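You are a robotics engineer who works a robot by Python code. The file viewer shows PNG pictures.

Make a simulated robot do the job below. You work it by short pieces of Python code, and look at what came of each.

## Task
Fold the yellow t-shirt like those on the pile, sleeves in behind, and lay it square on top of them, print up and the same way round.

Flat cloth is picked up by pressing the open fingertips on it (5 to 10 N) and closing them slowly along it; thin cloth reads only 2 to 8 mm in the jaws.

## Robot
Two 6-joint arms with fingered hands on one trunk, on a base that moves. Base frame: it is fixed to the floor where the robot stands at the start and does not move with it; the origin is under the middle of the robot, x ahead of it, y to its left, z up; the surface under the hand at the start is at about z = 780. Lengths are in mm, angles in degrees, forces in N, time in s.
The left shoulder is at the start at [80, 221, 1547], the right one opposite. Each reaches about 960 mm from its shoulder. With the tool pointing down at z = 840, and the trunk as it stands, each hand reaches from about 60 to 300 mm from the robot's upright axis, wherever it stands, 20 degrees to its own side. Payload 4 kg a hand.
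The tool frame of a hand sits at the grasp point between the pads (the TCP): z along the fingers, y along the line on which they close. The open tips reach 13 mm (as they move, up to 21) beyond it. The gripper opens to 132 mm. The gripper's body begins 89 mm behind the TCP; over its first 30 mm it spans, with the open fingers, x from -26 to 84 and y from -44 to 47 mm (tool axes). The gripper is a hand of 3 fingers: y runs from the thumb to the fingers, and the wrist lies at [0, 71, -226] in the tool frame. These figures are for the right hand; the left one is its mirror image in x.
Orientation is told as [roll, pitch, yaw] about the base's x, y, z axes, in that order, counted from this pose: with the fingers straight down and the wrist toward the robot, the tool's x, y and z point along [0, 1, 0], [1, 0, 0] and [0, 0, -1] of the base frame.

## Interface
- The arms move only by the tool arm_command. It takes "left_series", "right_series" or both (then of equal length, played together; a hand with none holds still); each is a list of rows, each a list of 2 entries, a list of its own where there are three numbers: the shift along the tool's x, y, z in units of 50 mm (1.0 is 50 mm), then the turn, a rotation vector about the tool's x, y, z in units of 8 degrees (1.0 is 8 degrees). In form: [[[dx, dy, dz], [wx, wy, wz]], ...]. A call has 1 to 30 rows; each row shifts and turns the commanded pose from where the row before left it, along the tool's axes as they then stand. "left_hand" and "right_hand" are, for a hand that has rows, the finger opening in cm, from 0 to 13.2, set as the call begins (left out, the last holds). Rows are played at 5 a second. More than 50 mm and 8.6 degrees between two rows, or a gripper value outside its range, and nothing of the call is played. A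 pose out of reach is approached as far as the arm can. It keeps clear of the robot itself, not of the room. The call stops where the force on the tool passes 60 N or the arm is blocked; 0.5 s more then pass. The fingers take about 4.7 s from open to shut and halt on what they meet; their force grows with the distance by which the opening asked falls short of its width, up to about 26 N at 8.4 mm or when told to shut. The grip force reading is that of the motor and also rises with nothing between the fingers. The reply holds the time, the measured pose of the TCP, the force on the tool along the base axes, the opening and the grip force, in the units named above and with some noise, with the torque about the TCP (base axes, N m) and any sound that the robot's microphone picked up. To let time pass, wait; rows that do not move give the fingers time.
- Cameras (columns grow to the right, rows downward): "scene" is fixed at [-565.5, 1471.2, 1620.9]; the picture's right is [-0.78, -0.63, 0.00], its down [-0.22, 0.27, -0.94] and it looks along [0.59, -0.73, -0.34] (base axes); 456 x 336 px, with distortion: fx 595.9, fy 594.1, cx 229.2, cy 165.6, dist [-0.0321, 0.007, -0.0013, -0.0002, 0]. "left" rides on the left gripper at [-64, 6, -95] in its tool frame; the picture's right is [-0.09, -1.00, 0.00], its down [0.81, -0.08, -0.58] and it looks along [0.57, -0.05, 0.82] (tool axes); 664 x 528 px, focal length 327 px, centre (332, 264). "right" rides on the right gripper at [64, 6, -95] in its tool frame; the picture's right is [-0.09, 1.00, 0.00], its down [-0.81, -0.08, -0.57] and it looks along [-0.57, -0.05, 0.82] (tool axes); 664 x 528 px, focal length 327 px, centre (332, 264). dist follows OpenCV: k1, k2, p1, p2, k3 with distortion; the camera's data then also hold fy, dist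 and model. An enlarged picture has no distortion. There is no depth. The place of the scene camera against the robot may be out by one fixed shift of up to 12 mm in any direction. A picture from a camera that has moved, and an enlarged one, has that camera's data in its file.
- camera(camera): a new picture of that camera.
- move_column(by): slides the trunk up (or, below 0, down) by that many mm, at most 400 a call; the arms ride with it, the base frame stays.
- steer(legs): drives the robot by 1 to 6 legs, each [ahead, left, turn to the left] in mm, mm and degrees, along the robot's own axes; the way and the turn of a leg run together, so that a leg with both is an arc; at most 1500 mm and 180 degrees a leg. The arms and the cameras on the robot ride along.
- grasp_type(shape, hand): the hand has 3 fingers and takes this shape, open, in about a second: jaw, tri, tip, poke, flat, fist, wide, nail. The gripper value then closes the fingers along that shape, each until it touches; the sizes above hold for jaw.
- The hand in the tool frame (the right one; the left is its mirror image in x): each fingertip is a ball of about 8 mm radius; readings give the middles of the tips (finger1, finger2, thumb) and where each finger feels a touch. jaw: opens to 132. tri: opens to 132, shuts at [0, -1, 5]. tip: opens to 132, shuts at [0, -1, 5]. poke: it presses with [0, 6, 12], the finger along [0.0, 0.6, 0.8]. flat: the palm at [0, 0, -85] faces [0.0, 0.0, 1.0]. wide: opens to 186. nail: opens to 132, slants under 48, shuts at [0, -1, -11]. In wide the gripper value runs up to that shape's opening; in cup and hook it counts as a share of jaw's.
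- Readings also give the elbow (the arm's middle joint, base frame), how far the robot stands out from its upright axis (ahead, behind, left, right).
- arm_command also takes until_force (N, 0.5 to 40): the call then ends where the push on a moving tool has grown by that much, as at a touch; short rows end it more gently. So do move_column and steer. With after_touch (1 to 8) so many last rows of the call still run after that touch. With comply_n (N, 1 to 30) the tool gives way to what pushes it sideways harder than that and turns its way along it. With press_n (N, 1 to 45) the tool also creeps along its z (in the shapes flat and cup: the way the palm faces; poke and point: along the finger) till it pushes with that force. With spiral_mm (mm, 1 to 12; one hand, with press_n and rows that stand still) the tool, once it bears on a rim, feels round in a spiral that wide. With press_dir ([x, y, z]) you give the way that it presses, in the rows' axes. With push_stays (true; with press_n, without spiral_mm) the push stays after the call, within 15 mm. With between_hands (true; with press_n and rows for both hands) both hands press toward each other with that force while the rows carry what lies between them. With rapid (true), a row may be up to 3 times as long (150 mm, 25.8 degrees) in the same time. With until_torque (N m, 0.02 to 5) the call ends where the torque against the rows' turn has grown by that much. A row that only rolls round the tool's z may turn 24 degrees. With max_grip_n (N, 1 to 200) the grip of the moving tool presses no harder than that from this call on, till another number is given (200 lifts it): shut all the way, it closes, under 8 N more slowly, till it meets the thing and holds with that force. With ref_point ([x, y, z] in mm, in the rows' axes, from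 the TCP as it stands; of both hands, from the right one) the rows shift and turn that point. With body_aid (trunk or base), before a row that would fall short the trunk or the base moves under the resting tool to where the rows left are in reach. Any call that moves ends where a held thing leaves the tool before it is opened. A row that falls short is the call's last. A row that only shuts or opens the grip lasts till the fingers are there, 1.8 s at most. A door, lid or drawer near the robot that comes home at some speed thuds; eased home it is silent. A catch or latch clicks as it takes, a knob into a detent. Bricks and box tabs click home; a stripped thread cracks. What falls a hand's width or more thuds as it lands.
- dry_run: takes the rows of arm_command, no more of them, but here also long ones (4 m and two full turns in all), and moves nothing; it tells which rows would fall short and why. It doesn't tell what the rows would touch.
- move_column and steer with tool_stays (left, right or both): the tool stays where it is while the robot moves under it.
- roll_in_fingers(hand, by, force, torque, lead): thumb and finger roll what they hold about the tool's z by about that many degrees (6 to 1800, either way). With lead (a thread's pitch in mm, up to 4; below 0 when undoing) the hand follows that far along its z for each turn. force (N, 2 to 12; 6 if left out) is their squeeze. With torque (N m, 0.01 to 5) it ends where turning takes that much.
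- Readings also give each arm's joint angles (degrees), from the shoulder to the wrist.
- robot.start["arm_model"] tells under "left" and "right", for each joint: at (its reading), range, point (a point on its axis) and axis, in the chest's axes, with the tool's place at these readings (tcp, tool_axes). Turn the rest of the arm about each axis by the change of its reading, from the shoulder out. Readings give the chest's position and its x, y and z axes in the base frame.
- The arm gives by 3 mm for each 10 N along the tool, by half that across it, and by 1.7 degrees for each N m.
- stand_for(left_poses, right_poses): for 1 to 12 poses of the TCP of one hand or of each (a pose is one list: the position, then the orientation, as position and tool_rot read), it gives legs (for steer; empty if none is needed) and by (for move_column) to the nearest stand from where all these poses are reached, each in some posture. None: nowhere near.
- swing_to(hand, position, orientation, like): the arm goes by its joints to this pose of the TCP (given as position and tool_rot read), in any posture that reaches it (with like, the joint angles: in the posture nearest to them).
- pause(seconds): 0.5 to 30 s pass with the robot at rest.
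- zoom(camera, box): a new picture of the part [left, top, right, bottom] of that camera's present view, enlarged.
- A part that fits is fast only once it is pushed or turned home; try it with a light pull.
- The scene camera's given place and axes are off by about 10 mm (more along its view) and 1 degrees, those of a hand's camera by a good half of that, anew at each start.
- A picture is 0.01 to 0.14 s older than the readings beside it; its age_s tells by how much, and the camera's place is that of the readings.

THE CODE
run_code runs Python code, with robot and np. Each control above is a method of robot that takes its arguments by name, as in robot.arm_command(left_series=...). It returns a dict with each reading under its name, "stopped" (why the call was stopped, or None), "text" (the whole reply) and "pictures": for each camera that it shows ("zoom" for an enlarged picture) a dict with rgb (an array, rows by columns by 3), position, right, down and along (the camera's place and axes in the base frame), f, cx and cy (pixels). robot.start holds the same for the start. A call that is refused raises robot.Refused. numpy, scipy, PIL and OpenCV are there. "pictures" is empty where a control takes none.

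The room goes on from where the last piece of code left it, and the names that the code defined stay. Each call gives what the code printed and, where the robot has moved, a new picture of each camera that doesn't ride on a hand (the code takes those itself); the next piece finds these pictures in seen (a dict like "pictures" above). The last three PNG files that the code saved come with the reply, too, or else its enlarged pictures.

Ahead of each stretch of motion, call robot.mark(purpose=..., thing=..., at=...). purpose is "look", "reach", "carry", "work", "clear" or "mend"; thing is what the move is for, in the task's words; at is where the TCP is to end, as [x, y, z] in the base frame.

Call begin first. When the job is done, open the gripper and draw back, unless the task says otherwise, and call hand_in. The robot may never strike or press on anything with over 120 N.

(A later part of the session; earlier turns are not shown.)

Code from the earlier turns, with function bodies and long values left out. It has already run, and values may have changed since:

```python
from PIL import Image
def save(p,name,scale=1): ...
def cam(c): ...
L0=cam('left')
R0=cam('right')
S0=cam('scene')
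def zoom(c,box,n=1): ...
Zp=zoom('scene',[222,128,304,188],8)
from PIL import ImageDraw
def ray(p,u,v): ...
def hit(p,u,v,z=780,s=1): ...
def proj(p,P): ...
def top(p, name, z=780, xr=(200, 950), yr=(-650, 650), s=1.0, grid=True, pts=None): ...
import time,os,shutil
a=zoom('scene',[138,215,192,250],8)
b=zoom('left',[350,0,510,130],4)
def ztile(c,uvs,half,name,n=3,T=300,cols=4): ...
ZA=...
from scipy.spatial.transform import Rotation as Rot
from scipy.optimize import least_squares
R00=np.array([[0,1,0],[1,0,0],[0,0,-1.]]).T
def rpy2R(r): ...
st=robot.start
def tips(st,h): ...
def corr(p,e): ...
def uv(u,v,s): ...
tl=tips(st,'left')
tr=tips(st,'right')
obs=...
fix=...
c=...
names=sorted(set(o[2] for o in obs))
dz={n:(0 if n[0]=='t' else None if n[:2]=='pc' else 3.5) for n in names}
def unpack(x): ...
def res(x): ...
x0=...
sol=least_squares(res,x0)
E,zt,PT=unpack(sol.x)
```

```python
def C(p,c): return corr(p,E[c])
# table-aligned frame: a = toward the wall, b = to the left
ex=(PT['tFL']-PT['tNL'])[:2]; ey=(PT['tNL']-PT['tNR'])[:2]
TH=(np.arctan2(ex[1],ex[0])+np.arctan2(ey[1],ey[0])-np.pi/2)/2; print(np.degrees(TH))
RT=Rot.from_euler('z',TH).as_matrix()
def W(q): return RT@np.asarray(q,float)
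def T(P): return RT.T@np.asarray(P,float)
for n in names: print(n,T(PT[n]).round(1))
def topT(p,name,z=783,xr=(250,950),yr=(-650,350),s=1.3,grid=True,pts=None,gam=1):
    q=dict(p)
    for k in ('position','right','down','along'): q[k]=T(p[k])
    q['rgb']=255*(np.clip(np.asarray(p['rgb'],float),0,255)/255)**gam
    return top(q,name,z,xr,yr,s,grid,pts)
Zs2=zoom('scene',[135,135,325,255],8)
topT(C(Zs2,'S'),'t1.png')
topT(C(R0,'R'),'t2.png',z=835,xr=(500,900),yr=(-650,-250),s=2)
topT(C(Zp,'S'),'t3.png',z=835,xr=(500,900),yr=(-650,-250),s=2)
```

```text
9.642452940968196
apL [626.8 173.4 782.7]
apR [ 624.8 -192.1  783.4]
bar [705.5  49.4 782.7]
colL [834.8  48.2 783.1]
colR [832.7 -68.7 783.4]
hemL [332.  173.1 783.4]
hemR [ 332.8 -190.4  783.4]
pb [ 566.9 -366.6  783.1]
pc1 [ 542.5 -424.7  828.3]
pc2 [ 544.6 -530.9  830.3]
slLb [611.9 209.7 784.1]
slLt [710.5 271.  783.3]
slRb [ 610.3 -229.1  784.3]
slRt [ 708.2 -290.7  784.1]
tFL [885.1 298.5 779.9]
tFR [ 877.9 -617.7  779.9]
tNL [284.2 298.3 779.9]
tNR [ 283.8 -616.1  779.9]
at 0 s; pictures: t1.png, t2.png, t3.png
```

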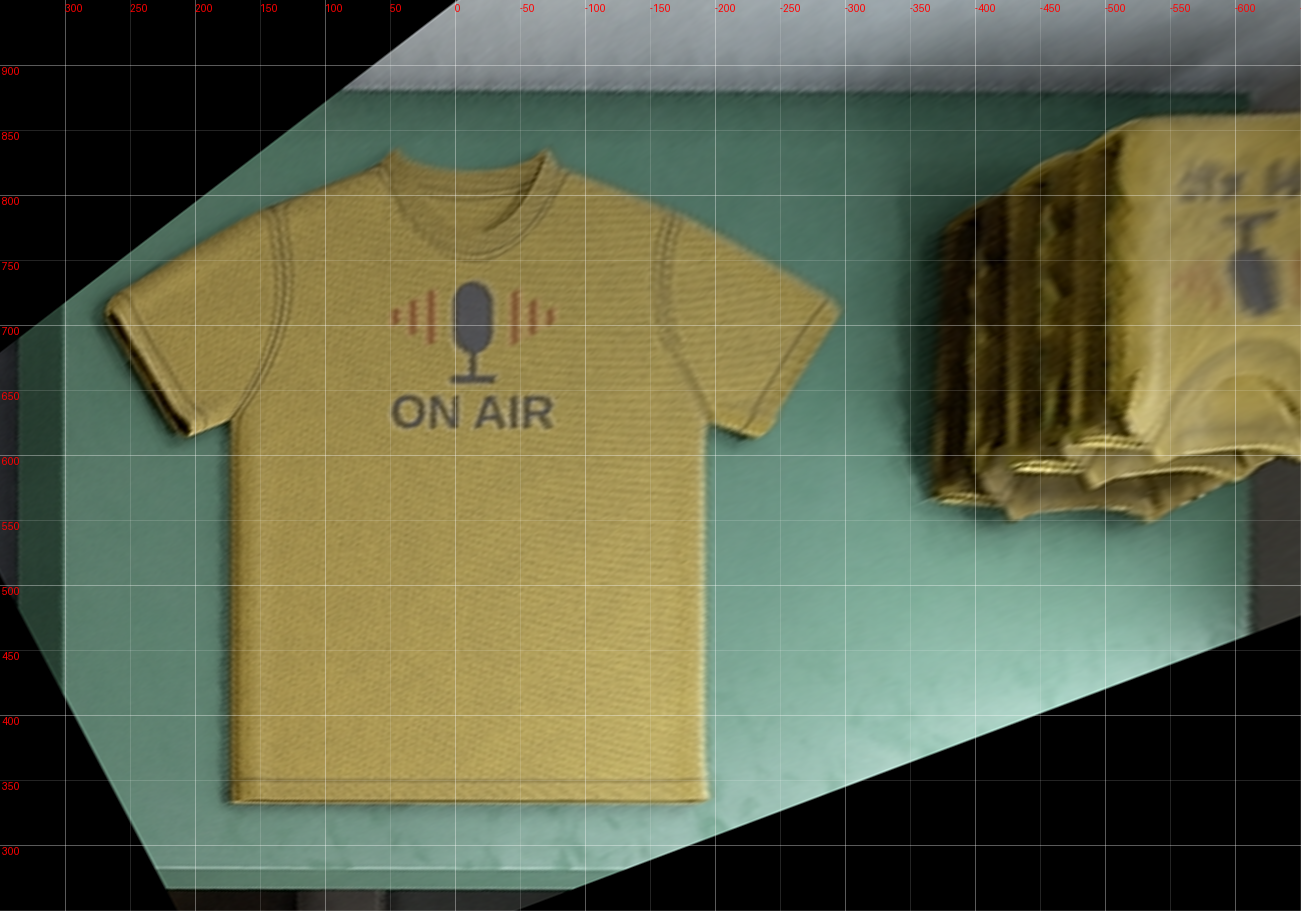

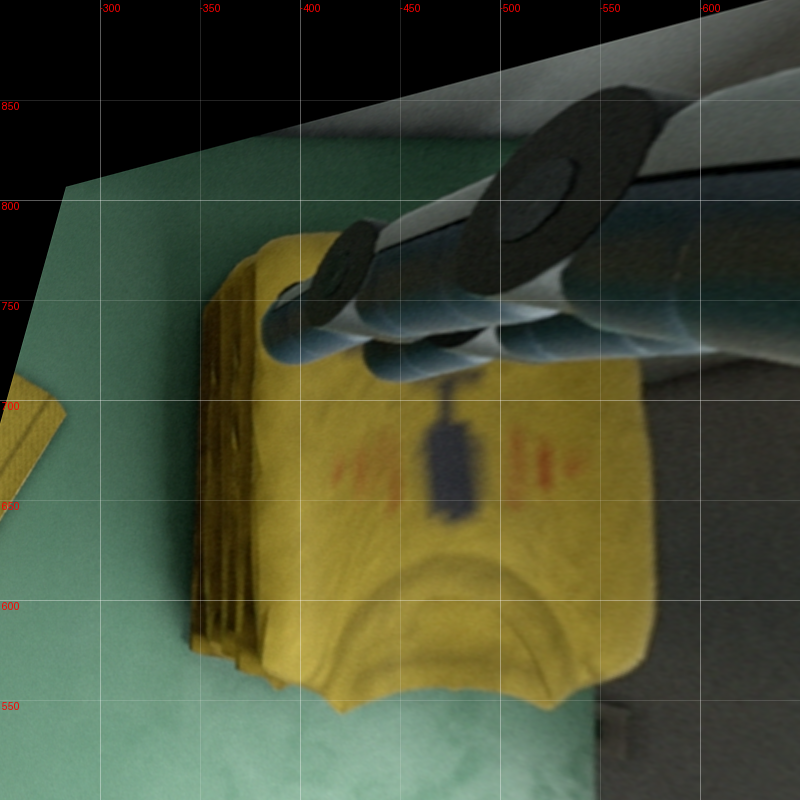

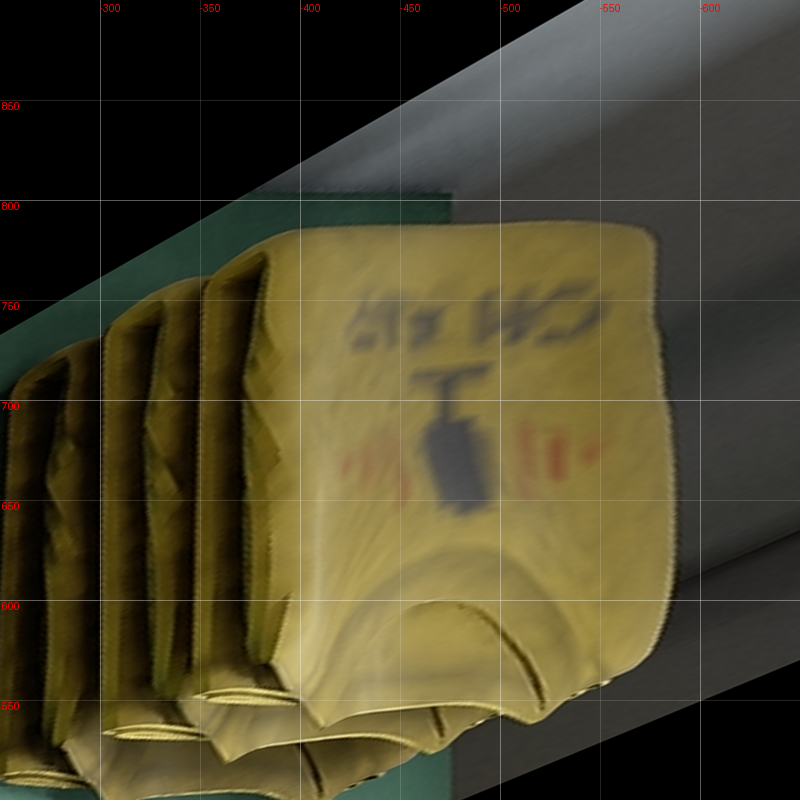

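```python
AM=robot.start['arm_model']
def rodr(ax,a):
    K=np.array([[0,-ax[2],ax[1]],[ax[2],0,-ax[0]],[-ax[1],ax[0],0]]); return np.eye(3)+np.sin(a)*K+(1-np.cos(a))*K@K
JI=[0,1,3,4,5,6]
def fk(h,q):
    m=AM[h]; R=np.eye(3); t=np.zeros(3); pts=[];axs=[]
    for k,i in enumerate(JI):
        ax=np.array(m['axis'][i]); ax=ax/np.linalg.norm(ax); p=np.array(m['point'][i])
        pts.append(R@p+t); axs.append(R@ax)
        Ri=rodr(ax,np.radians(q[k]-m['at'][i])); t=R@(p-Ri@p)+t; R=R@Ri
    U,_,Vt=np.linalg.svd(np.array(m['tool_axes']).T)
    return R@np.array(m['tcp'])+t, R@U@Vt, np.array(pts), np.array(axs)
LIM={h:np.array([AM[h]['range'][i] for i in JI]) for h in AM}
def ik(h,P,R,q0,it=60):
    q=np.array(q0,float)
    for _ in range(it):
        p,Rc,pts,axs=fk(h,q)
        e=np.r_[P-p,200*Rot.from_matrix(R@Rc.T).as_rotvec()]
        if np.linalg.norm(e)<0.2: break
        J=np.vstack([np.cross(axs,p-pts).T,200*axs.T])
        dq=np.degrees(np.linalg.solve(J.T@J+25*np.eye(6),J.T@e)); dq*=min(1,15/np.abs(dq).max())
        q=np.clip(q+dq,LIM[h][:,0],LIM[h][:,1])
    return q,np.linalg.norm(e)
Q0={h:np.array([AM[h]['at'][i] for i in JI]) for h in AM}
def Rz_(d): return Rot.from_euler('z',d,degrees=True).as_matrix()
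def ori(yaw,pitch=0,roll=0): return rpy2R([roll,pitch,yaw])   # in table frame
def tochest(P,R,stand):  # stand=(a,b,heading,chest z) in table frame
    Rb=Rz_(stand[2]); return Rb.T@(np.array(P,float)-[stand[0],stand[1],stand[3]])-[5.9,0,0], Rb.T@R
def segd(a,b,c,d):
    s=np.linspace(0,1,15)[:,None]; A=a+(b-a)*s;B=c+(d-c)*s
    return np.min(np.linalg.norm(A[:,None]-B[None],axis=-1))
def caps(h,q):
    p,R,pts,axs=fk(h,q); sg=1 if h=='right' else -1
    return [(pts[1],pts[2],60),(pts[2],pts[4],50),(pts[4]-25*axs[4],pts[4]+25*axs[4],52),(pts[4],p+R@[0,0,-125],50),(p+R@[0,0,-120],p+R@[0,0,-10],28),(p+R@[sg*40,0,-110],p+R@[sg*62,0,-105],24)]
def clear(ql,qr): return min(segd(a,b,c,d)-r-s for a,b,r in caps('left',ql) for c,d,s in caps('right',qr))
def walld(h,q,stand):
    Rb=Rz_(stand[2]); return min(885-((Rb@(x+[5.9,0,0]))[0]+stand[0])-r for a,b,r in caps(h,q) for x in (a,b))
def best(h,P,R,stand,q0=None):
    Pc,Rc=tochest(P,R,stand); sols=[]
    for s in ([q0] if q0 is not None else [[0,30,50,j5,-80,j7] for j5 in (-50,0,50) for j7 in (-130,0,130)]):
        q,e=ik(h,Pc,Rc,s); sols.append((round(e),np.abs(q[3]),q,e))
    sols.sort(key=lambda x:x[:2]); return sols[0][2],sols[0][3]
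def show(tag,PL,RL,PR,RR,stand):
    ql,el=best('left',PL,RL,stand); qr,er=best('right',PR,RR,stand)
    print(tag,stand,'L',ql.round(),round(el),'R',qr.round(),round(er),'clr',round(clear(ql,qr)),'wall',round(walld('left',ql,stand)),round(walld('right',qr,stand)))
for stand in [(0,0,-9.64,1200),(0,0,-9.64,1250),(60,0,-9.64,1300),(60,0,-20,1300)]:
  for b in (93,-112):
    show('Lfar b%d'%b,[778,b,800],ori(-90),[355,b,800],ori(-90),stand)
    show('Lfar b%d R+90'%b,[778,b,800],ori(-90),[355,b,800],ori(90),stand)
    show('Rfar b%d'%b,[355,b,800],ori(90),[778,b,800],ori(90),stand)
S0c=C(S0,'S')
print(T(hit(S0c,385,325,z=20)),T(hit(S0c,365,325,z=20)))
save(zoom('scene',[228,120,456,336],6),'a.png',2.5)
```

```text
Lfar b93 (0, 0, -9.64, 1200) L [  -6.   60.   33.  -39. -102.  -80.] 0 R [-49.  11. 117.  31. -99. 142.] 0 clr 3 wall 51 444
Lfar b93 R+90 (0, 0, -9.64, 1200) L [  -6.   60.   33.  -39. -102.  -80.] 0 R [ -65.   28.   98.  -50. -115.  -75.] 189 clr -80 wall 51 407
Rfar b93 (0, 0, -9.64, 1200) L [   0.  -12.  143.   45. -115.  126.] 3 R [-38.  73.  11. -32. -97. -60.] 114 clr 104 wall 443 158
Lfar b-112 (0, 0, -9.64, 1200) L [ -21.   72.   10.  -32. -101.  -60.] 61 R [ -18.   -0.  132.   45. -115.  125.] 5 clr 112 wall 98 442
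Lfar b-112 R+90 (0, 0, -9.64, 1200) L [ -21.   72.   10.  -32. -101.  -60.] 61 R [ -43.    9.  124.  -60. -115. -102.] 139 clr 8 wall 98 412
Rfar b-112 (0, 0, -9.64, 1200) L [-36.   3. 128.  27. -99. 148.] 0 R [-24.  64.  26. -37. -97. -78.] 49 clr 0 wall 444 111
Lfar b93 (0, 0, -9.64, 1250) L [ -6.  67.  10. -38. -89. -70.] 1 R [-49.   8. 113.  30. -92. 138.] 0 clr 56 wall 48 444
Lfar b93 R+90 (0, 0, -9.64, 1250) L [ -6.  67.  10. -38. -89. -70.] 1 R [ -63.   24.   94.  -41. -115.  -65.] 156 clr -1 wall 48 425
Rfar b93 (0, 0, -9.64, 1250) L [   0.  -17.  138.   42. -108.  118.] 0 R [-38.  61.  27. -33. -91. -61.] 100 clr 97 wall 444 158
Lfar b-112 (0, 0, -9.64, 1250) L [ -21.   61.   26.  -33. -103.  -62.] 64 R [ -18.   -5.  127.   42. -109.  118.] 0 clr 106 wall 113 444
Lfar b-112 R+90 (0, 0, -9.64, 1250) L [ -21.   61.   26.  -33. -103.  -62.] 64 R [ -42.    4.  120.  -50. -115.  -91.] 106 clr -1 wall 113 431
Rfar b-112 (0, 0, -9.64, 1250) L [-36.  -1. 123.  27. -91. 144.] 0 R [-24.  68.  11. -37. -87. -71.] 63 clr 41 wall 444 115
Lfar b93 (60, 0, -9.64, 1300) L [  -7.   43.   48.  -39. -102.  -78.] 0 R [-55.  -1. 115.  27. -83. 139.] 0 clr 23 wall 50 444
Lfar b93 R+90 (60, 0, -9.64, 1300) L [  -7.   43.   48.  -39. -102.  -78.] 0 R [ -69.   16.   97.  -34. -115.  -53.] 153 clr -53 wall 50 438
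Rfar b93 (60, 0, -9.64, 1300) L [ -3. -30. 138.  39. -96. 111.] 0 R [-40.  69.   2. -29. -92. -53.] 102 clr 143 wall 444 130
Lfar b-112 (60, 0, -9.64, 1300) L [-23.  63.  11. -32. -96. -54.] 41 R [ -21.  -17.  129.   40. -100.  113.] 0 clr 142 wall 77 444
Lfar b-112 R+90 (60, 0, -9.64, 1300) L [-23.  63.  11. -32. -96. -54.] 41 R [ -48.   -7.  122.  -44. -115.  -77.] 95 clr 66 wall 77 442
Rfar b-112 (60, 0, -9.64, 1300) L [-44. -10. 123.  23. -80. 147.] 0 R [-25.  58.  22. -37. -92. -71.] 31 clr 49 wall 444 80
Lfar b93 (60, 0, -20, 1300) L [   4.   35.   64.  -40. -106.  -83.] 0 R [-61.   3. 109.  29. -85. 136.] 0 clr 3 wall 52 444
Lfar b93 R+90 (60, 0, -20, 1300) L [   4.   35.   64.  -40. -106.  -83.] 0 R [ -75.   20.   90.  -34. -115.  -56.] 127 clr -64 wall 52 442
Rfar b93 (60, 0, -20, 1300) L [ 14. -37. 141.  40. -97. 104.] 0 R [-49.  69.   4. -29. -91. -56.] 133 clr 127 wall 444 162
Lfar b-112 (60, 0, -20, 1300) L [ -13.   58.   19.  -33. -100.  -57.] 7 R [ -30.  -10.  124.   40. -102.  113.] 0 clr 130 wall 47 444
Lfar b-112 R+90 (60, 0, -20, 1300) L [ -13.   58.   19.  -33. -100.  -57.] 7 R [ -54.   -2.  116.  -44. -115.  -80.] 79 clr 58 wall 47 450
Rfar b-112 (60, 0, -20, 1300) L [-37. -16. 128.  21. -78. 149.] 0 R [-35.  57.  26. -36. -91. -73.] 61 clr 32 wall 444 119
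[ 186.79559367 -713.72583004   20.        ] [ 264.16707646 -672.43660421   20.        ]
at 0 s; pictures: a.png
```

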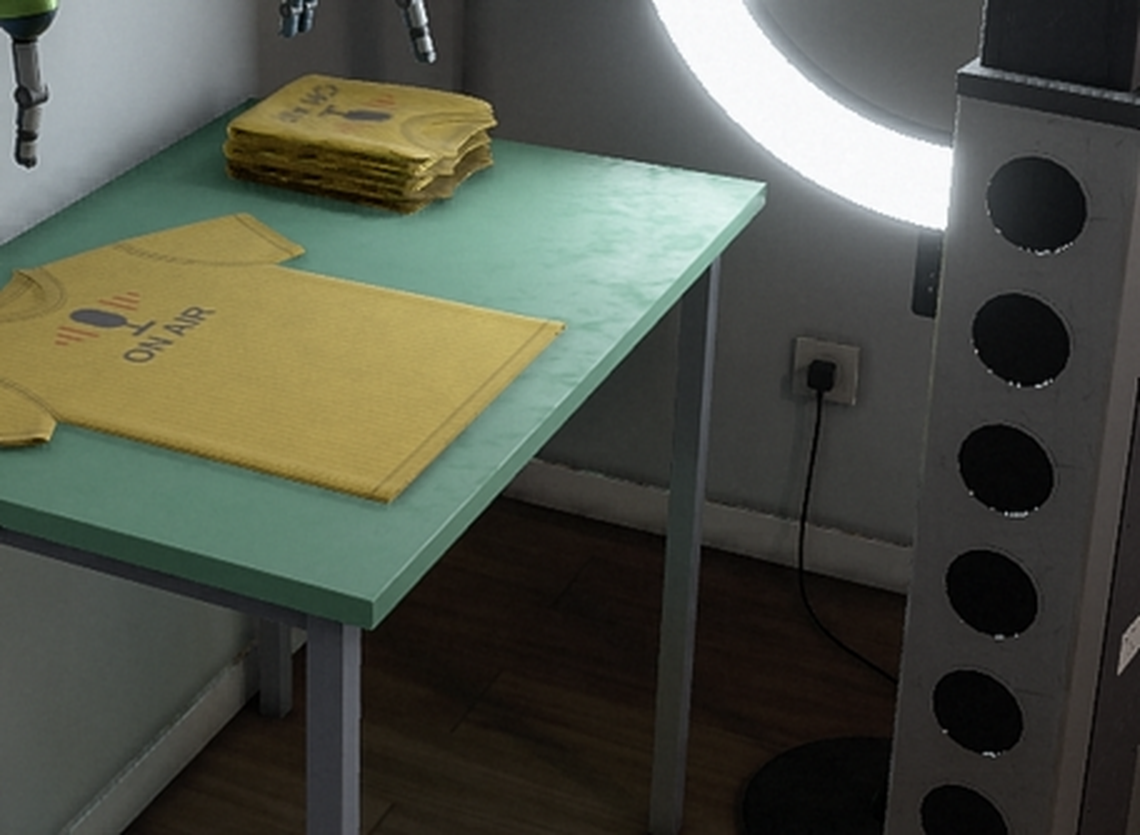

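```python
R0c=C(R0,'R')
# ring light: fit a circle (outer rim) to edge points in scene and right camera
def brightedge(p,box,thr=235):
    g=np.asarray(p['rgb']).astype(float).min(-1); m=np.zeros(g.shape,np.uint8); m[box[1]:box[3],box[0]:box[2]]=g[box[1]:box[3],box[0]:box[2]]>thr
    return m
Sfull=zoom('scene',[300,0,456,200],3); save(Sfull,'a.png',2)
print(Sfull['rgb'].shape)
for u,v in [(376,329),(400,316),(416,200)]:
    print(T(hit(S0c,u,v,z=25)).round())
d=ray(S0c,417,200); print('pole ray',[T(S0c['position']+d*t).round() for t in (2100,2200,2300,2400,2500)])
d=ray(S0c,331,75); print('left rim ray',[T(S0c['position']+d*t).round() for t in (2000,2100,2200,2300,2400,2500)])
for u,v in [(150,398),(230,450),(268,525)]:
    d=ray(R0c,u,v); print('R',[T(R0c['position']+d*t).round() for t in (500,600,700,800)])
d=ray(S0c,418,200);print('column edge',[T(S0c['position']+d*t).round() for t in (1400,1500,1600,1700)])
```

```text
(334, 456, 3)
[ 212. -660.   25.]
[ 144. -805.   25.]
[  376. -2134.    25.]
pole ray [array([  42., -361.,  792.]), array([  59., -452.,  753.]), array([  76., -542.,  714.]), array([  93., -633.,  675.]), array([ 109., -723.,  636.])]
left rim ray [array([ 345., -305., 1200.]), array([ 378., -397., 1180.]), array([ 411., -489., 1159.]), array([ 443., -581., 1138.]), array([ 476., -674., 1118.]), array([ 509., -766., 1097.])]
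R [array([ 299., -547.,  841.]), array([ 235., -607.,  794.]), array([ 170., -668.,  747.]), array([ 106., -728.,  700.])]
R [array([ 378., -633.,  874.]), array([ 329., -710.,  834.]), array([ 280., -788.,  794.]), array([ 231., -865.,  753.])]
R [array([ 421., -684.,  942.]), array([ 381., -771.,  915.]), array([ 341., -859.,  888.]), array([ 301., -946.,  861.])]
column edge [array([ -77.,  272., 1066.]), array([ -60.,  181., 1027.]), array([-44.,  91., 988.]), array([-27.,   0., 949.])]
at 0 s; pictures: a.png
```

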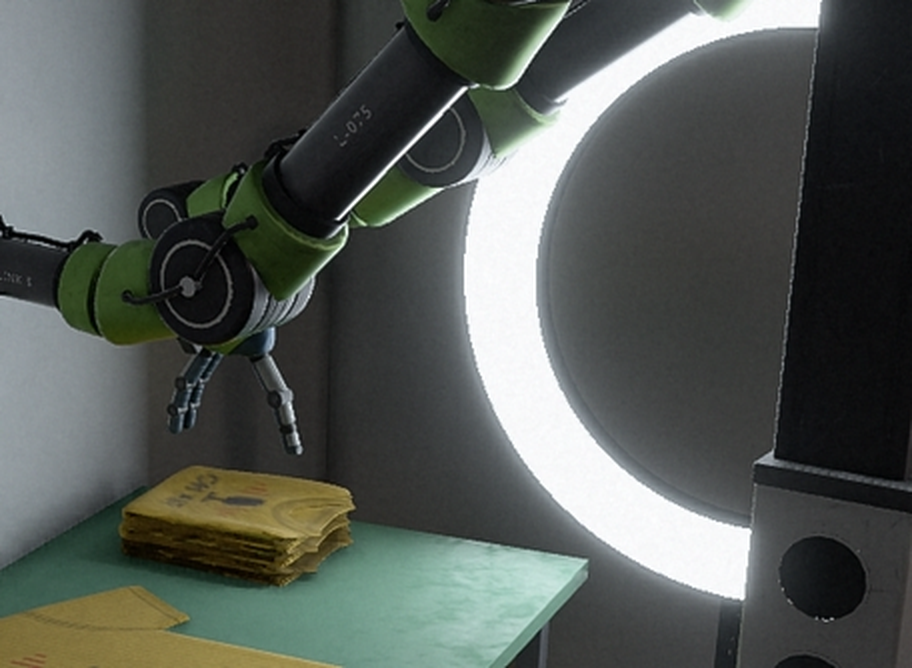

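```python
def marg(h,q): return np.min(np.r_[q-LIM[h][:,0],LIM[h][:,1]-q][[0,1,3,4,5,6,7,8,9,10,11]].tolist()+[q[2]-15])
def ev(K,stand,seeds):
    (PL,RL,PR,RR)=K
    ql,el=best('left',PL,RL,stand,seeds[0]); qr,er=best('right',PR,RR,stand,seeds[1])
    m=min(marg('left',ql),marg('right',qr))-max(el,er)
    return m,ql,qr
af=430;b0=-50
KS={'K1':(([355,-112,797],ori(90),[778,-112,797],ori(90)),([0,10,110,30,-90,120],[0,50,40,-35,-90,-70])),
'K2':(([af+30,b0+212,1190],ori(0,-30),[af+30,b0-212,1190],ori(0,-30)),([0,10,100,0,-90,0],[0,10,100,0,-90,0])),
'K3':(([af+230,b0+212,990],ori(0,-30),[af+230,b0-212,990],ori(0,-30)),([0,10,100,0,-90,0],[0,10,100,0,-90,0])),
'K4':(([af+20,b0+212,810],ori(0,-45),[af+20,b0-212,810],ori(0,-45)),([0,10,100,0,-90,0],[0,10,100,0,-90,0])),
'K5':(([af+33,b0-10,805],ori(-90),[af+172,b0-10,805],ori(-90)),([0,10,100,-35,-90,-80],[0,30,60,35,-90,100])),
'K6':(([775,-407,860],ori(180,10),[775,-547,860],ori(180,10)),([-30,40,50,0,-40,-140],[0,40,50,0,-40,160])),
'K6b':(([570,-407,1090],ori(180,0),[570,-547,1090],ori(180,0)),([-30,40,50,0,-40,-140],[0,40,50,0,-40,160])),
'K7':(([775,-402,860],ori(0,-20),[775,-552,860],ori(0,-20)),([-30,40,50,0,-80,0],[0,40,50,0,-80,0]))}
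for base in [(130,-100,0),(130,-130,-10),(160,-130,0),(130,-100,10),(100,-150,0)]:
  print(base)
  for k,(K,sd) in KS.items():
    rs=[(z,)+ev(K,base+(z,),sd) for z in range(1250,1590,55)]
    z,m,ql,qr=max(rs,key=lambda r:r[1])
    print(' ',k,[int(r[1]) for r in rs],z,ql.round(),qr.round(),'clr',round(clear(ql,qr)),'wall',round(min(walld('left',ql,base),walld('right',qr,base))))
```

```text
(130, -100, 0)
  K1 [1, 9, 8, -33, -65, -78, -117] 1305 [-48. -24. 133.  26. -78. 140.] [ -26.   45.   44.  -37. -106.  -69.] clr 79 wall 46
  K2 [-149, -175, -211, -260, -329, -212, -146] 1580 [  11.  -16.  147.   -4. -115.  -14.] [ -16.  -15.  147.    5. -115.   20.] clr 248 wall 299
  K3 [-389, -333, -209, -130, -67, -13, 6] 1580 [   6.    3.   96.   -1. -108.   -6.] [  -8.    3.   95.    2. -108.    9.] clr 252 wall 202
  K4 [-15, 6, 15, 25, 30, 34, 38] 1580 [ 18. -27.  86.   2. -54. -19.] [-25. -26.  85.  -2. -55.  26.] clr 252 wall 414
  K5 [-172, -126, -79, -34, 1, 10, 19] 1580 [-45.   4.  62. -27. -95. -40.] [-26.  20.  39.  49. -50.  86.] clr -18 wall 197
  K6 [1, -15, -42, -72, -104, -112, -166] 1250 [ -49.   68.   16.  -44.  -56. -114.] [ 26.  25.  95.  21. -75. 157.] clr 8 wall 82
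  K6b [-99, -56, -10, 6, 15, 22, 26] 1580 [ -61.   37.   61.  -35.  -79. -118.] [ 38.   0. 114.  23. -82. 146.] clr -10 wall 265
  K7 [-116, -77, -77, -93, -115, -148, -182] 1305 [-43.  73.   2.  13. -89.  41.] [  23.   38.   69.   -9. -115.  -27.] clr 44 wall 49
(130, -130, -10)
  K1 [-10, -10, -40, -73, -106, -135, -145] 1305 [-37. -35. 139.  27. -74. 137.] [-38.  55.  26. -34. -99. -62.] clr 105 wall 66
  K2 [-201, -223, -252, -294, -343, -252, -188] 1580 [  38.  -20.  147.   -8. -115.  -34.] [ -31.   -6.  147.    8. -115.   28.] clr 239 wall 305
  K3 [-384, -337, -223, -136, -70, -15, 6] 1580 [  24.   -2.  101.   -3. -109.  -14.] [ -23.   10.   86.    2. -106.   13.] clr 252 wall 202
  K4 [-20, 6, 15, 25, 29, 33, 37] 1580 [ 54. -28.  86.   4. -55. -46.] [-41. -19.  81.  -3. -58.  32.] clr 226 wall 414
  K5 [-174, -122, -72, -27, 2, 10, -25] 1525 [ -34.  -10.   86.  -29. -104.  -47.] [-38.  24.  43.  44. -55.  96.] clr -22 wall 197
  K6 [10, 13, 16, -5, -40, -83, -103] 1360 [ -39.   47.   39.  -43.  -57. -116.] [ 11.  24.  78.  19. -56. 156.] clr 7 wall 82
  K6b [-86, -42, 0, 9, 13, 16, 19] 1580 [ -52.   27.   78.  -35.  -85. -121.] [ 19.   2. 113.  19. -79. 153.] clr 1 wall 265
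  K7 [-86, -45, -41, -33, -84, -93, -121] 1415 [-33.  53.  26.  13. -91.  41.] [   8.   44.   39.   -6. -103.  -18.] clr 23 wall 61
(160, -130, 0)
  K1 [-12, 4, 14, -13, -52, -87, -95] 1360 [-49. -33. 129.  27. -66. 135.] [ -30.   45.   35.  -34. -100.  -60.] clr 121 wall 43
  K2 [-142, -172, -209, -259, -322, -194, -126] 1580 [  22.  -20.  147.   -6. -115.  -27.] [ -27.  -19.  147.    8. -115.   33.] clr 250 wall 315
  K3 [-359, -340, -223, -136, -71, -16, 6] 1580 [  11.   -1.  100.   -2. -109.  -11.] [ -14.   -1.   99.    3. -109.   14.] clr 252 wall 202
  K4 [-24, 5, 15, 24, 28, 32, 37] 1580 [ 36. -29.  87.   3. -54. -38.] [-42. -27.  86.  -4. -55.  44.] clr 252 wall 414
  K5 [-179, -128, -79, -33, 1, 9, 18] 1580 [-45.  -3.  69. -27. -96. -41.] [-31.  17.  44.  48. -48.  92.] clr -14 wall 197
  K6 [12, 15, 9, -21, -58, -100, -101] 1305 [ -49.   50.   42.  -41.  -62. -121.] [ 25.  16.  99.  20. -69. 156.] clr 5 wall 82
  K6b [-140, -82, -28, 4, 14, 19, 25] 1580 [ -63.   30.   73.  -35.  -84. -120.] [ 37.  -6. 121.  23. -82. 146.] clr -9 wall 265
  K7 [-139, -96, -56, -54, -77, -106, -137] 1415 [-43.  53.  26.  13. -91.  42.] [  21.   29.   65.   -8. -113.  -23.] clr 36 wall 60
(130, -100, 10)
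  K1 [-17, 3, 11, 16, -34, -48, -87] 1415 [-53. -20. 112.  31. -65. 127.] [-16.  41.  32. -35. -93. -59.] clr 122 wall 42
  K2 [-175, -192, -222, -262, -353, -241, -177] 1250 [  -4.   65.  139.  164. -115.  169.] [  -3.   69.  147. -164. -115. -167.] clr 238 wall 223
  K3 [-399, -335, -232, -141, -73, -17, 5] 1580 [  -6.    9.   88.   -1. -107.   -4.] [   3.   -3.  102.    1. -109.    7.] clr 252 wall 202
  K4 [-40, 4, 13, 22, 25, 29, 34] 1580 [  0. -23.  83.   1. -56. -11.] [-14. -31.  88.  -3. -52.  26.] clr 252 wall 414
  K5 [-151, -109, -65, -22, 3, 12, 22] 1580 [-52.  10.  53. -28. -92. -42.] [-16.  10.  53.  46. -53.  91.] clr -22 wall 197
  K6 [-31, -49, -77, -107, -93, -144, -188] 1250 [ -57.   67.   18.  -40.  -54. -119.] [ 40.  22. 101.  23. -78. 154.] clr 18 wall 82
  K6b [-115, -71, -25, 3, 12, 21, 29] 1580 [ -69.   44.   49.  -35.  -73. -117.] [ 54.  -2. 117.  27. -85. 141.] clr -19 wall 265
  K7 [-135, -109, -108, -125, -145, -169, -195] 1360 [-52.  60.  24.  12. -95.  41.] [  36.   32.   70.  -10. -115.  -29.] clr 55 wall 57
(100, -150, 0)
  K1 [3, -25, -51, -48, -88, -101, -154] 1250 [-33. -23. 142.  33. -94. 133.] [ -29.   62.   19.  -35. -101.  -62.] clr 108 wall 43
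  K2 [-198, -220, -250, -299, -339, -248, -183] 1580 [  21.   -8.  147.   -7. -115.  -27.] [ -24.   -7.  147.    9. -115.   32.] clr 248 wall 303
  K3 [-354, -272, -182, -113, -56, -5, 7] 1580 [  12.    8.   89.   -2. -107.  -13.] [ -14.    9.   88.    3. -107.   15.] clr 252 wall 202
  K4 [1, 10, 19, 29, 37, 40, 44] 1580 [ 30. -21.  82.   3. -57. -31.] [-34. -20.  81.  -3. -58.  36.] clr 252 wall 414
  K5 [-130, -87, -45, -5, 6, 14, -9] 1525 [ -36.   -2.   78.  -32. -100.  -53.] [-30.  23.  44.  44. -54.  97.] clr -18 wall 197
  K6 [10, -1, -29, -60, -56, -107, -164] 1250 [ -45.   58.   36.  -38.  -60. -126.] [ 20.  26.  93.  16. -72. 162.] clr 1 wall 82
  K6b [-98, -50, -2, 8, 12, 15, 18] 1580 [ -56.   32.   69.  -33.  -79. -124.] [ 29.  -0. 115.  18. -79. 153.] clr 1 wall 265
  K7 [-112, -51, -70, -85, -107, -148, -157] 1305 [-39.  61.  27.  12. -98.  39.] [  17.   40.   65.   -7. -115.  -20.] clr 43 wall 50
at 0 s; pictures: none, as the robot has not moved
```

```python
def pair(c,phi,half,tilt,dyaw=0,splay=0):
    # phi: direction of the pair's normal; left hand at +90 deg from it
    u=Rz_(phi)@[0,1,0]; c=np.array(c,float)
    Rl=Rz_(phi)@Rot.from_euler('y',tilt,degrees=True).as_matrix()@Rot.from_euler('x',-splay,degrees=True).as_matrix()@ori(dyaw)
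    Rr=Rz_(phi)@Rot.from_euler('y',tilt,degrees=True).as_matrix()@Rot.from_euler('x',splay,degrees=True).as_matrix()@ori(dyaw)
    return c+half*u,Rl,c-half*u,Rr
def track(Ks,stand,sd):
    out=[]
    for K in Ks:
        m,ql,qr=ev(K,stand,sd); sd=(ql,qr); out.append((m,ql,qr,clear(ql,qr),min(walld('left',ql,stand),walld('right',qr,stand))))
    return out
sd1=([0,10,110,30,-90,120],[0,50,40,-35,-90,-70])
for base in [(100,-150,25),(100,-150,35),(60,-170,35),(130,-130,20)]:
    print(base)
    rs=[(z,)+track([pair([566,-112,797],90,212,0)],base+(z,),sd1)[0] for z in range(1250,1590,40)]
    print(' K1',[int(r[1]) for r in rs]); r=max(rs,key=lambda r:r[1]); print('  ',r[0],r[2].round(),r[3].round(),round(r[4]),round(r[5]))
    for phi in (base[2],0):
      cf=np.array([640,-30]) if phi==0 else np.array([620,30])
      Ks=[]
      for t in np.linspace(0,1,6):
        c=np.r_[np.array([566,-112])*(1-t)+cf*t,1010+180*t]
        Ks.append(pair(c,90+(phi-90)*t,212,-60*t))
      o=track(Ks,base+(1587,),(r[2],r[3]))
      print(' lift',phi,[int(x[0]) for x in o],[int(x[3]) for x in o],[int(x[4]) for x in o],o[2][1].round(),o[-1][1].round(),o[-1][2].round())
```

```text
(100, -150, 25)
 K1 [-29, -4, 4, 10, 17, -3, -17, -49, -76]
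   1410 [-50. -12. 106.  37. -78. 112.] [ -3.  37.  41. -35. -98. -60.] 110 43
 lift 25 [10, 3, -9, -31, 0, 11] [91, 114, 155, 207, 251, 251] [44, 37, 61, 88, 123, 155] [ -38.   -8.  122.   18. -115.   85.] [ -12.   -5.  128.   -4. -103.   10.] [   9.   -6.  128.    3. -103.   -8.]
 lift 0 [10, 1, -28, -36, 1, 6] [91, 125, 181, 247, 252, 251] [44, 37, 74, 106, 173, 225] [ -35.   -5.  119.   17. -115.   72.] [ -11.    9.  111.    5. -101.  -12.] [   6.  -19.  140.   -7. -102.   17.]
(100, -150, 35)
 K1 [-40, -16, 1, 7, 13, 20, 9, -35, -62]
   1450 [-56.  -6.  94.  39. -75. 105.] [  8.  30.  45. -35. -95. -60.] 107 43
 lift 35 [7, 1, -10, -28, -5, 10] [74, 92, 121, 158, 205, 252] [46, 38, 54, 73, 100, 122] [ -48.   -2.  116.   18. -115.   88.] [ -29.   -3.  125.  -10. -105.   25.] [  26.   -4.  126.    9. -105.  -23.]
 lift 0 [7, -1, -31, -33, 1, 2] [74, 107, 160, 223, 252, 251] [46, 39, 69, 103, 173, 225] [ -43.    1.  113.   17. -115.   70.] [-22.  15. 103.   5. -99. -12.] [ 22. -25. 144.  -5. -99.  11.]
(60, -170, 35)
 K1 [-20, 0, 5, 11, 19, -19, -23, -54, -82]
   1410 [-51.  -2.  96.  39. -83. 105.] [  8.  39.  37. -35. -95. -60.] 105 43
 lift 35 [12, 6, -6, -25, 0, 11] [82, 95, 126, 168, 220, 252] [44, 36, 53, 83, 100, 122] [ -44.    3.  111.   18. -115.   84.] [ -27.    4.  118.   -9. -104.   23.] [  24.    2.  119.    8. -104.  -21.]
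 lift 0 [12, 3, -28, -26, 1, 8] [82, 113, 171, 240, 252, 251] [44, 38, 79, 108, 173, 225] [ -40.    6.  106.   16. -115.   66.] [-20.  21.  94.   5. -96. -13.] [  20.  -18.  139.   -5. -102.   13.]
(130, -130, 20)
 K1 [-37, -13, 2, 8, 14, 18, -25, -25, -62]
   1450 [-53. -17. 103.  36. -67. 115.] [ -8.  37.  33. -34. -92. -56.] 137 41
 lift 20 [8, 1, -18, -27, 0, 12] [91, 117, 164, 218, 252, 251] [45, 38, 66, 89, 135, 172] [ -38.  -15.  128.   18. -115.   88.] [  -5.  -11.  133.   -2. -103.    5.] [   2.  -11.  133.    1. -103.   -2.]
 lift 0 [8, 0, -30, -36, 1, 4] [91, 123, 179, 244, 252, 251] [45, 38, 71, 104, 173, 225] [ -36.  -12.  126.   17. -115.   78.] [  -8.    1.  121.    4. -103.  -11.] [   1.  -22.  142.   -7. -101.   17.]
at 0 s; pictures: none, as the robot has not moved
```

```python
from scipy.spatial.transform import Slerp
ST=dict(robot.start)
def upd(r):
    global ST
    ST={**ST,**{k:v for k,v in r.items() if k!='pictures'}}; return r
def cur(h): return T(ST[h+'_position']), RT.T@rpy2R(ST[h+'_tool_rot'])
def stand_now():
    x,y,hd=ST['robot x, y, heading']; p=T([x,y,0]); return (p[0],p[1],hd-np.degrees(TH),ST['chest position'][2])
def qnow(h): return np.array([ST[h+'_joint angles'][i] for i in JI])
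def rows(h,path,start=None):
    p,R=start if start is not None else cur(h); out=[]
    for P,Rn in path:
        out.append([(R.T@(np.array(P)-p)/50).tolist(),(np.degrees(Rot.from_matrix(R.T@Rn).as_rotvec())/8).tolist()]); p,R=np.array(P,float),Rn
    return out
def ease(n):
    t=np.arange(1,n+1)/n; return 0.5*t+0.5*(0.5-0.5*np.cos(np.pi*t))
def line(a,b,n,e=True):
    sl=Slerp([0,1],Rot.from_matrix([a[1],b[1]])); ts=ease(n) if e else np.arange(1,n+1)/n
    return [(np.array(a[0])*(1-t)+np.array(b[0])*t, sl(min(t,1)).as_matrix()) for t in ts]
def rep(r=None):
    if r is not None: print('stopped:',r.get('stopped'))
    for h in ('left','right'):
        p,R=cur(h); print(h,p.round(1),Rot.from_matrix(R@R00.T).as_euler('xyz',degrees=True).round(1),'F',T(ST[h+'_contact_force']).round(1),'w',ST[h+'_width'],'g',ST[h+'_gripper_force'],'q',qnow(h).round())
    print('stand',np.round(stand_now(),1),'t',ST['clock'])
def dry(pl=None,pr=None):
    kw={}
    if pl: kw['left_series']=rows('left',pl)
    if pr: kw['right_series']=rows('right',pr)
    r=robot.dry_run(**kw); print(r['text'][:900])
def go(pl=None,pr=None,**kw):
    if pl: kw['left_series']=rows('left',pl)
    if pr: kw['right_series']=rows('right',pr)
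    t0=time.time(); r=upd(robot.arm_command(**kw)); rep(r); print('wall s',round(time.time()-t0)); return r
def sim(pl,pr,stand=None,sd=None):
    o=track([(a[0],a[1],b[0],b[1]) for a,b in zip(pl,pr)],stand or stand_now(),sd or (qnow('left'),qnow('right')))
    print('marg',[int(x[0]) for x in o],'\nclr',[int(x[3]) for x in o],'\nwall',[int(x[4]) for x in o],o[-1][1].round(),o[-1][2].round()); return o
def xfer(pose,s_from,s_to):
    Rr=Rz_(s_to[2]-s_from[2]); return Rr@(np.array(pose[0])-[s_from[0],s_from[1],s_from[3]])+[s_to[0],s_to[1],s_to[3]], Rr@pose[1]
def leg(s0,s1):
    d=(Rz_(-s0[2])@[s1[0]-s0[0],s1[1]-s0[1],0]); th=s1[2]-s0[2]
    k=1 if abs(th)<1e-3 else np.radians(th/2)/np.sin(np.radians(th/2)); d=Rz_(-th/2)@d*k
    return [float(d[0]),float(d[1]),float(th)]
def mark(purpose,thing,P): robot.mark(purpose=purpose,thing=thing,at=[float(x) for x in W(P)])
S1=(100,-150,25,1410); s0=stand_now(); print(s0,leg(s0,S1))
K=pair([566,-114,850],90,206,0)
gl=xfer((K[0],K[1]),S1,s0); gr=xfer((K[2],K[3]),S1,s0); print(gl[0],gr[0])
pl=line(cur('left'),gl,20); pr=line(cur('right'),gr,20)
o=sim(pl,pr); dry(pl,pr)
# lift path check
def liftpath(n,c0,c1,phi0,phi1,half,tilt1):
    out=[]
    for t in ease(n):
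        c=np.array(c0)*(1-t)+np.array(c1)*t; c[2]=c0[2]+(c1[2]-c0[2])*(0.45*t+0.55*t*t)
        out.append(pair(c,phi0+(phi1-phi0)*(1-(1-t)**1.3),half,tilt1*(1-(1-t)**1.6)))
    return [(k[0],k[1]) for k in out],[(k[2],k[3]) for k in out]
a,b=liftpath(12,[566,-114,974.],[565,60,1165.],90,25,206,-60)
sim(a,b,(100,-150,25,1587),(o[-1][1],o[-1][2]));
```

```text
(np.float64(-0.6120979288952347), np.float64(-1.2146341529210203), np.float64(-9.742452940968196), 1547.3) [81.2081236132273, -163.31569502105006, 34.74245294096819]
[ 233.55161209 -119.80365941  987.3       ] [ 572.10108078 -354.59773355  987.3       ]
marg [2, 2, 1, 0, -2, -12, -18, -21, -19, -13, -3, 0, 0, 1, 2, 3, 4, 5, 6, 7] 
clr [251, 241, 230, 218, 206, 193, 182, 173, 167, 165, 159, 147, 136, 123, 110, 99, 91, 85, 81, 79] 
wall [120, 138, 159, 166, 167, 169, 172, 175, 178, 181, 185, 189, 193, 197, 202, 206, 209, 213, 215, 218] [-50. -11. 114.  36. -85. 117.] [  -3.   32.   57.  -36. -108.  -67.]
left hand would fall short: row 6, 7, 8, 9, 10 (row 6: joint 5 at its end (1 is at the shoulder); short by 32.0 mm and 4.0 degrees; another posture of the arm reaches the last pose; with body_aid the robot looks for a place from which the rows are in reach)
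right hand would fall short: row 5, 8, 11 (row 5: joint 5 at its end (1 is at the shoulder); short by 4.0 mm and 3.0 degrees; another posture of the arm reaches the last pose; with body_aid the robot looks for a place from which the rows are in reach)
left fingertips at the last pose, as now bent (base frame): [[291.0, -17.0, 983.0], [269.0, -7.0, 983.0], [217.0, -147.0, 984.0]]
right fingertips at the last pose, as now bent (base frame): [[641.0, -182.0, 984.0], [663.0, -192.0, 984.0], [589.0, -322.0, 985.0]]
marg [14, 12, 10, 9, 9, 11, 14, 17, 19, 17, 16, 15] 
clr [97, 101, 113, 133, 161, 195, 225, 240, 239, 239, 239, 239] 
wall [47, 50, 62, 85, 117, 134, 152, 170, 186, 199, 208, 212] [ -4. -14. 131.  -2. -98.   4.] [ -2. -14. 131.  -1. -98.   2.]
at 0 s; pictures: scene
```

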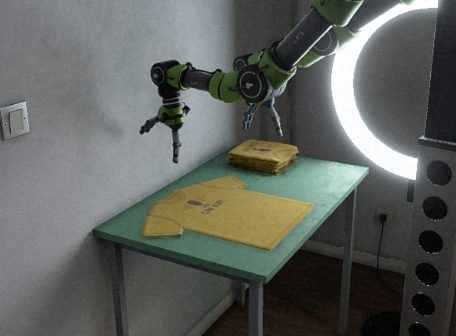

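```python
def fkT(h,q,stand):
    p,R,_,_=fk(h,q); Rb=Rz_(stand[2]); return Rb@(p+[5.9,0,0])+[stand[0],stand[1],stand[3]],Rb@R
def jpath(h,goal,n,seed=None,stand=None,start=None,qs=None):
    stand=stand or stand_now(); start=start or cur(h)
    q0=qs if qs is not None else qnow(h)
    q1,e=best(h,goal[0],goal[1],stand,seed if seed is not None else q0)
    f0=fkT(h,q0,stand);f1=fkT(h,q1,stand)
    d0=start[0]-f0[0];d1=np.array(goal[0])-f1[0]; w0=Rot.from_matrix(start[1]@f0[1].T).as_rotvec();w1=Rot.from_matrix(goal[1]@f1[1].T).as_rotvec()
    out=[]
    for t in ease(n):
        p,R=fkT(h,q0*(1-t)+q1*t,stand); out.append((p+d0*(1-t)+d1*t,Rot.from_rotvec(w0*(1-t)+w1*t).as_matrix()@R))
    return out
def chk(h,path):
    r=rows(h,path); print(h,'max step',round(max(np.linalg.norm(x[0]) for x in r)*50,1),round(max(np.linalg.norm(x[1]) for x in r)*8,1),'min z',round(min(p[0][2] for p in path)))
pl=jpath('left',gl,20,seed=o[-1][1]); pr=jpath('right',gr,20,seed=o[-1][2])
chk('left',pl);chk('right',pr); sim(pl,pr); dry(pl,pr)
print([p[0].round().tolist() for p in pl[::3]]);print([p[0].round().tolist() for p in pr[::3]])
# wall clearance during the drive
ql,qr=o[-1][1],o[-1][2]
print([round(walld('right',qr,tuple(np.array(s0)*(1-t)+np.array(S1)*t))) for t in np.linspace(0,1,6)])
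```

```text
left max step 39.8 4.9 min z 967
right max step 4.9 4.3 min z 973
marg [3, 3, 3, 2, 2, 2, 3, 3, 3, 3, 4, 4, 5, 5, 5, 6, 6, 6, 6, 7] 
clr [245, 228, 208, 187, 165, 143, 122, 105, 92, 87, 90, 92, 86, 81, 74, 70, 70, 72, 75, 79] 
wall [112, 120, 131, 146, 163, 173, 176, 179, 182, 186, 190, 193, 197, 201, 204, 208, 211, 214, 216, 218] [-50. -11. 114.  36. -85. 117.] [  -3.   32.   57.  -36. -108.  -67.]
every row is in reach
left fingertips at the last pose, as now bent (base frame): [[291.0, -17.0, 983.0], [269.0, -7.0, 983.0], [217.0, -147.0, 984.0]]
right fingertips at the last pose, as now bent (base frame): [[641.0, -182.0, 984.0], [663.0, -192.0, 984.0], [589.0, -322.0, 985.0]]
[[749.0, 82.0, 1013.0], [716.0, 27.0, 1000.0], [652.0, -37.0, 985.0], [555.0, -90.0, 972.0], [441.0, -121.0, 967.0], [333.0, -129.0, 972.0], [252.0, -123.0, 983.0]]
[[598.0, -313.0, 977.0], [602.0, -317.0, 974.0], [605.0, -322.0, 973.0], [602.0, -328.0, 973.0], [595.0, -336.0, 976.0], [584.0, -345.0, 981.0], [575.0, -353.0, 986.0]]
[218, 169, 125, 90, 66, 51]
at 0 s; pictures: scene
```

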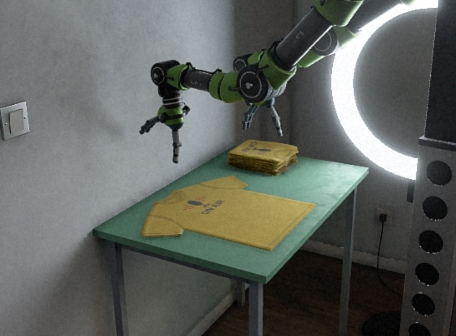

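```python
mark('reach','yellow t-shirt',[772,-114,797])
go(pl,pr,left_hand=7.0,right_hand=7.0)
print(ST['left_fingertips'],ST['right_fingertips'])
L1=cam('left');R1=cam('right')
t0=time.time(); r=upd(robot.steer(legs=[leg(stand_now(),S1)])); rep(r); print(r['text'][:200],time.time()-t0)
L2=cam('left');R2=cam('right')
save(R1,'a.png',1.4);save(L2,'b.png',1.4);save(R2,'c.png',1.4)
```

```text
stopped: None
left [ 233.3 -119.7  987.7] [ 0.   0.  55.1] F [-0.2  0.3  0.9] w 70.2 g 0.1 q [-50. -11. 114.  36. -85. 117.]
right [ 569.4 -353.9  989.2] [ 0.2 -0.2 55.4] F [ 0.   0.8 -0.3] w 69.8 g 0.2 q [  -3.   31.   60.  -37. -109.  -69.]
stand [-6.0000e-01 -1.2000e+00 -9.7000e+00  1.5473e+03] t 5.3
wall s 2
[[-11.8, 43.0, 5.5], [12.0, 43.3, 4.8], [0.3, -44.3, 4.2]] [[12.1, 44.0, 4.5], [-12.0, 44.0, 4.6], [0.2, -44.6, 4.0]]
stopped: None
left [ 363.4 -111.5  987.4] [ 0.1  0.  90.1] F [-0.7  0.3  0.7] w 70.2 g 0.1 q [-50. -11. 114.  36. -85. 117.]
right [ 772.5 -109.9  988.7] [ 0.2 -0.2 90.4] F [-0.1  0.2  0. ] w 69.8 g 0.1 q [  -3.   31.   60.  -37. -109.  -69.]
stand [  99.8 -146.1   25.3 1547.3] t 7.9
clock: 7.9
left_position: [376.9, -49.1, 987.4]
left_tool_rot: [0.1, 0.0, 99.7]
left_contact_force: [-0.7, 0.2, 0.7]
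left_ft_torque: [0.02, -0.12, 0.06]
left_width: 70.2
left_gripper_force: 0.1
left_s 0.6416382789611816
at 8 s; pictures: scene, a.png, b.png, c.png
```

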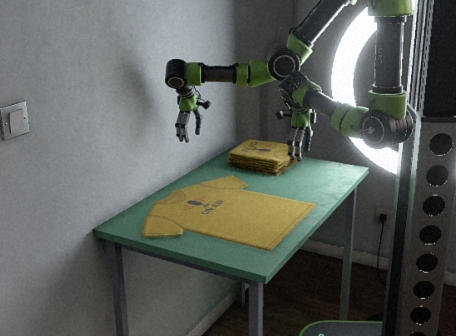

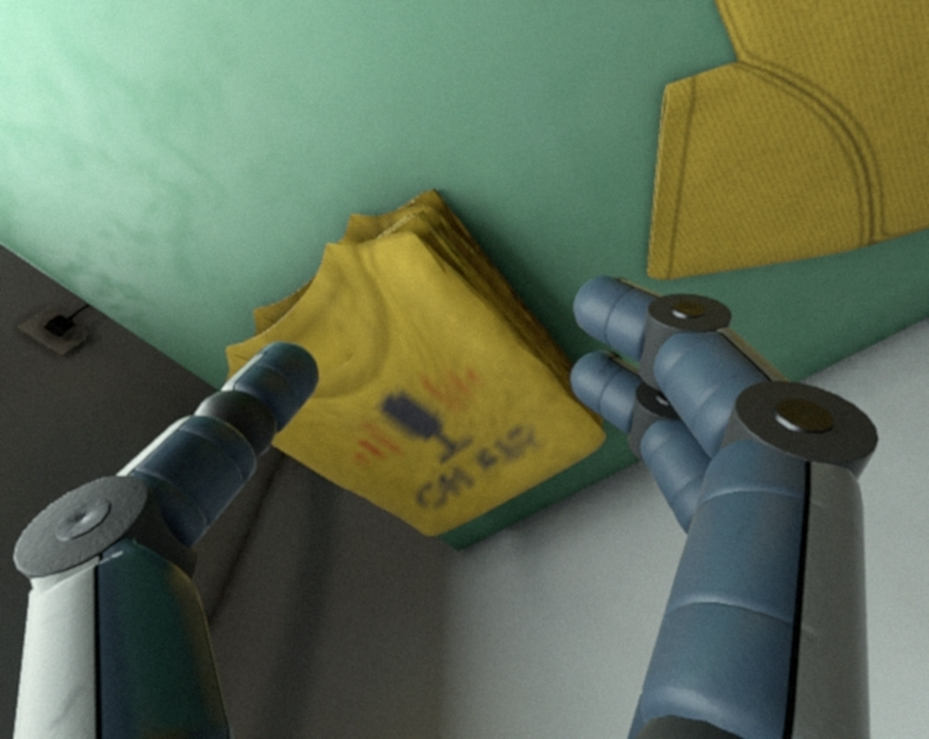

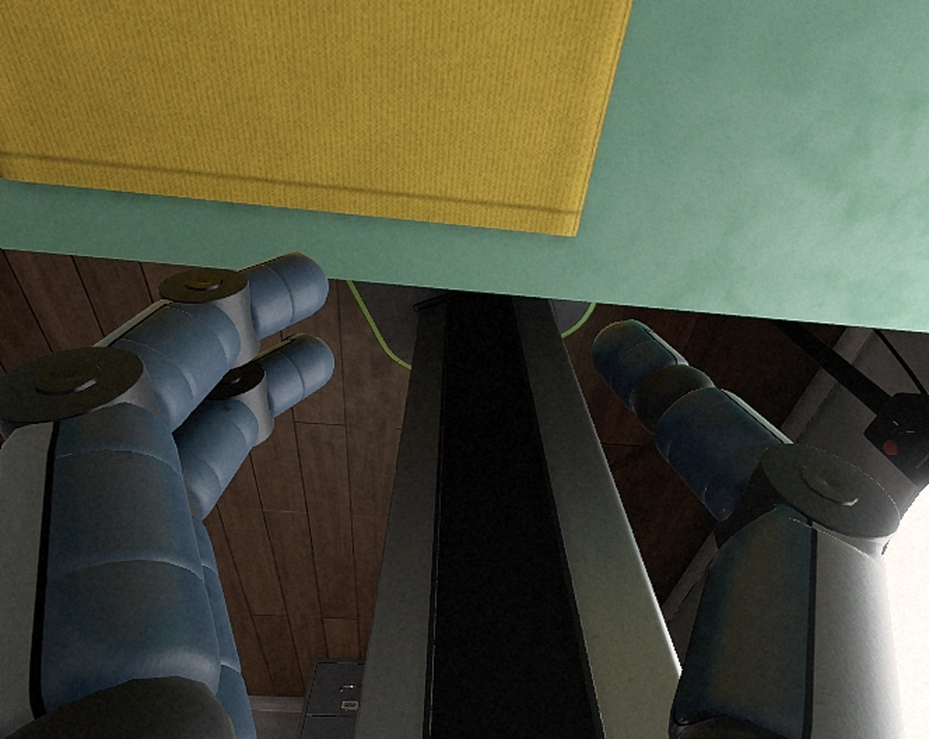

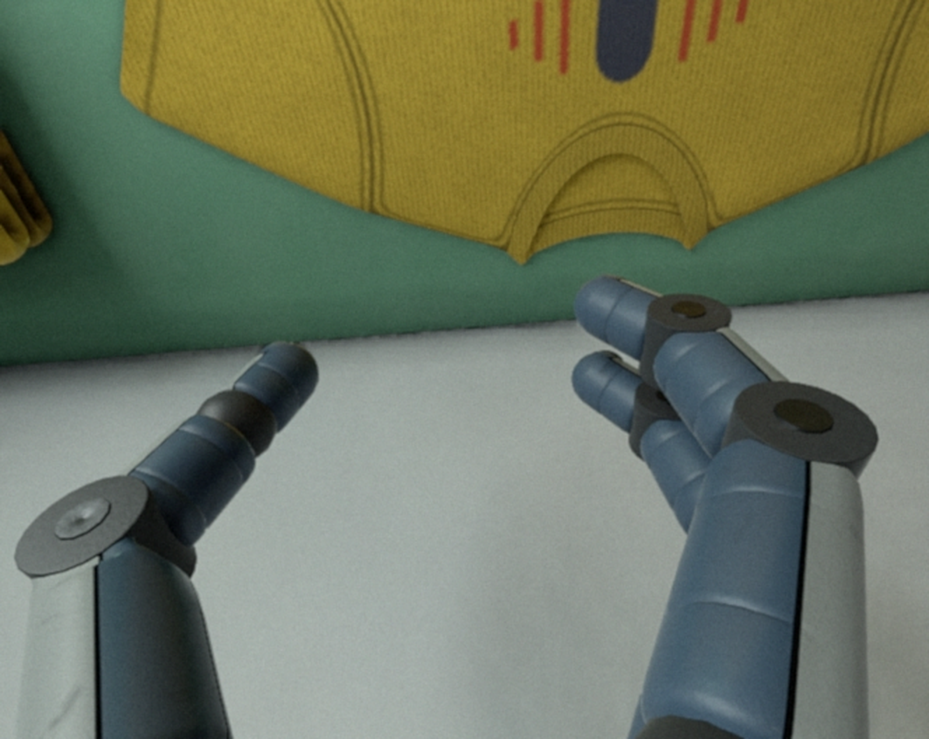

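```python
a=topT(C(R2,'R'),None,xr=(650,900),yr=(-400,200),s=2,pts=[(772,-114),(760,-70),(784,-70),(772,-158)])
b=topT(C(L2,'L'),None,xr=(250,450),yr=(-400,200),s=2,pts=[(360,-114),(348,-70),(372,-70),(360,-158)])
def stack(ims,name,horiz=False):
    if horiz: M=Image.new('RGB',(sum(i.width for i in ims),max(i.height for i in ims)))
    else: M=Image.new('RGB',(max(i.width for i in ims),sum(i.height for i in ims)))
    o=0
    for i in ims:
        M.paste(i,(o,0) if horiz else (0,o)); o+=i.width if horiz else i.height
    M.save(name)
stack([a,b],'a.png')
stack([topT(C(R1,'R'),None,z=z,xr=(500,850),yr=(-630,-200),s=1.7) for z in (783,833)],'b.png',True)
```

```text
at 8 s; pictures: a.png, b.png
```

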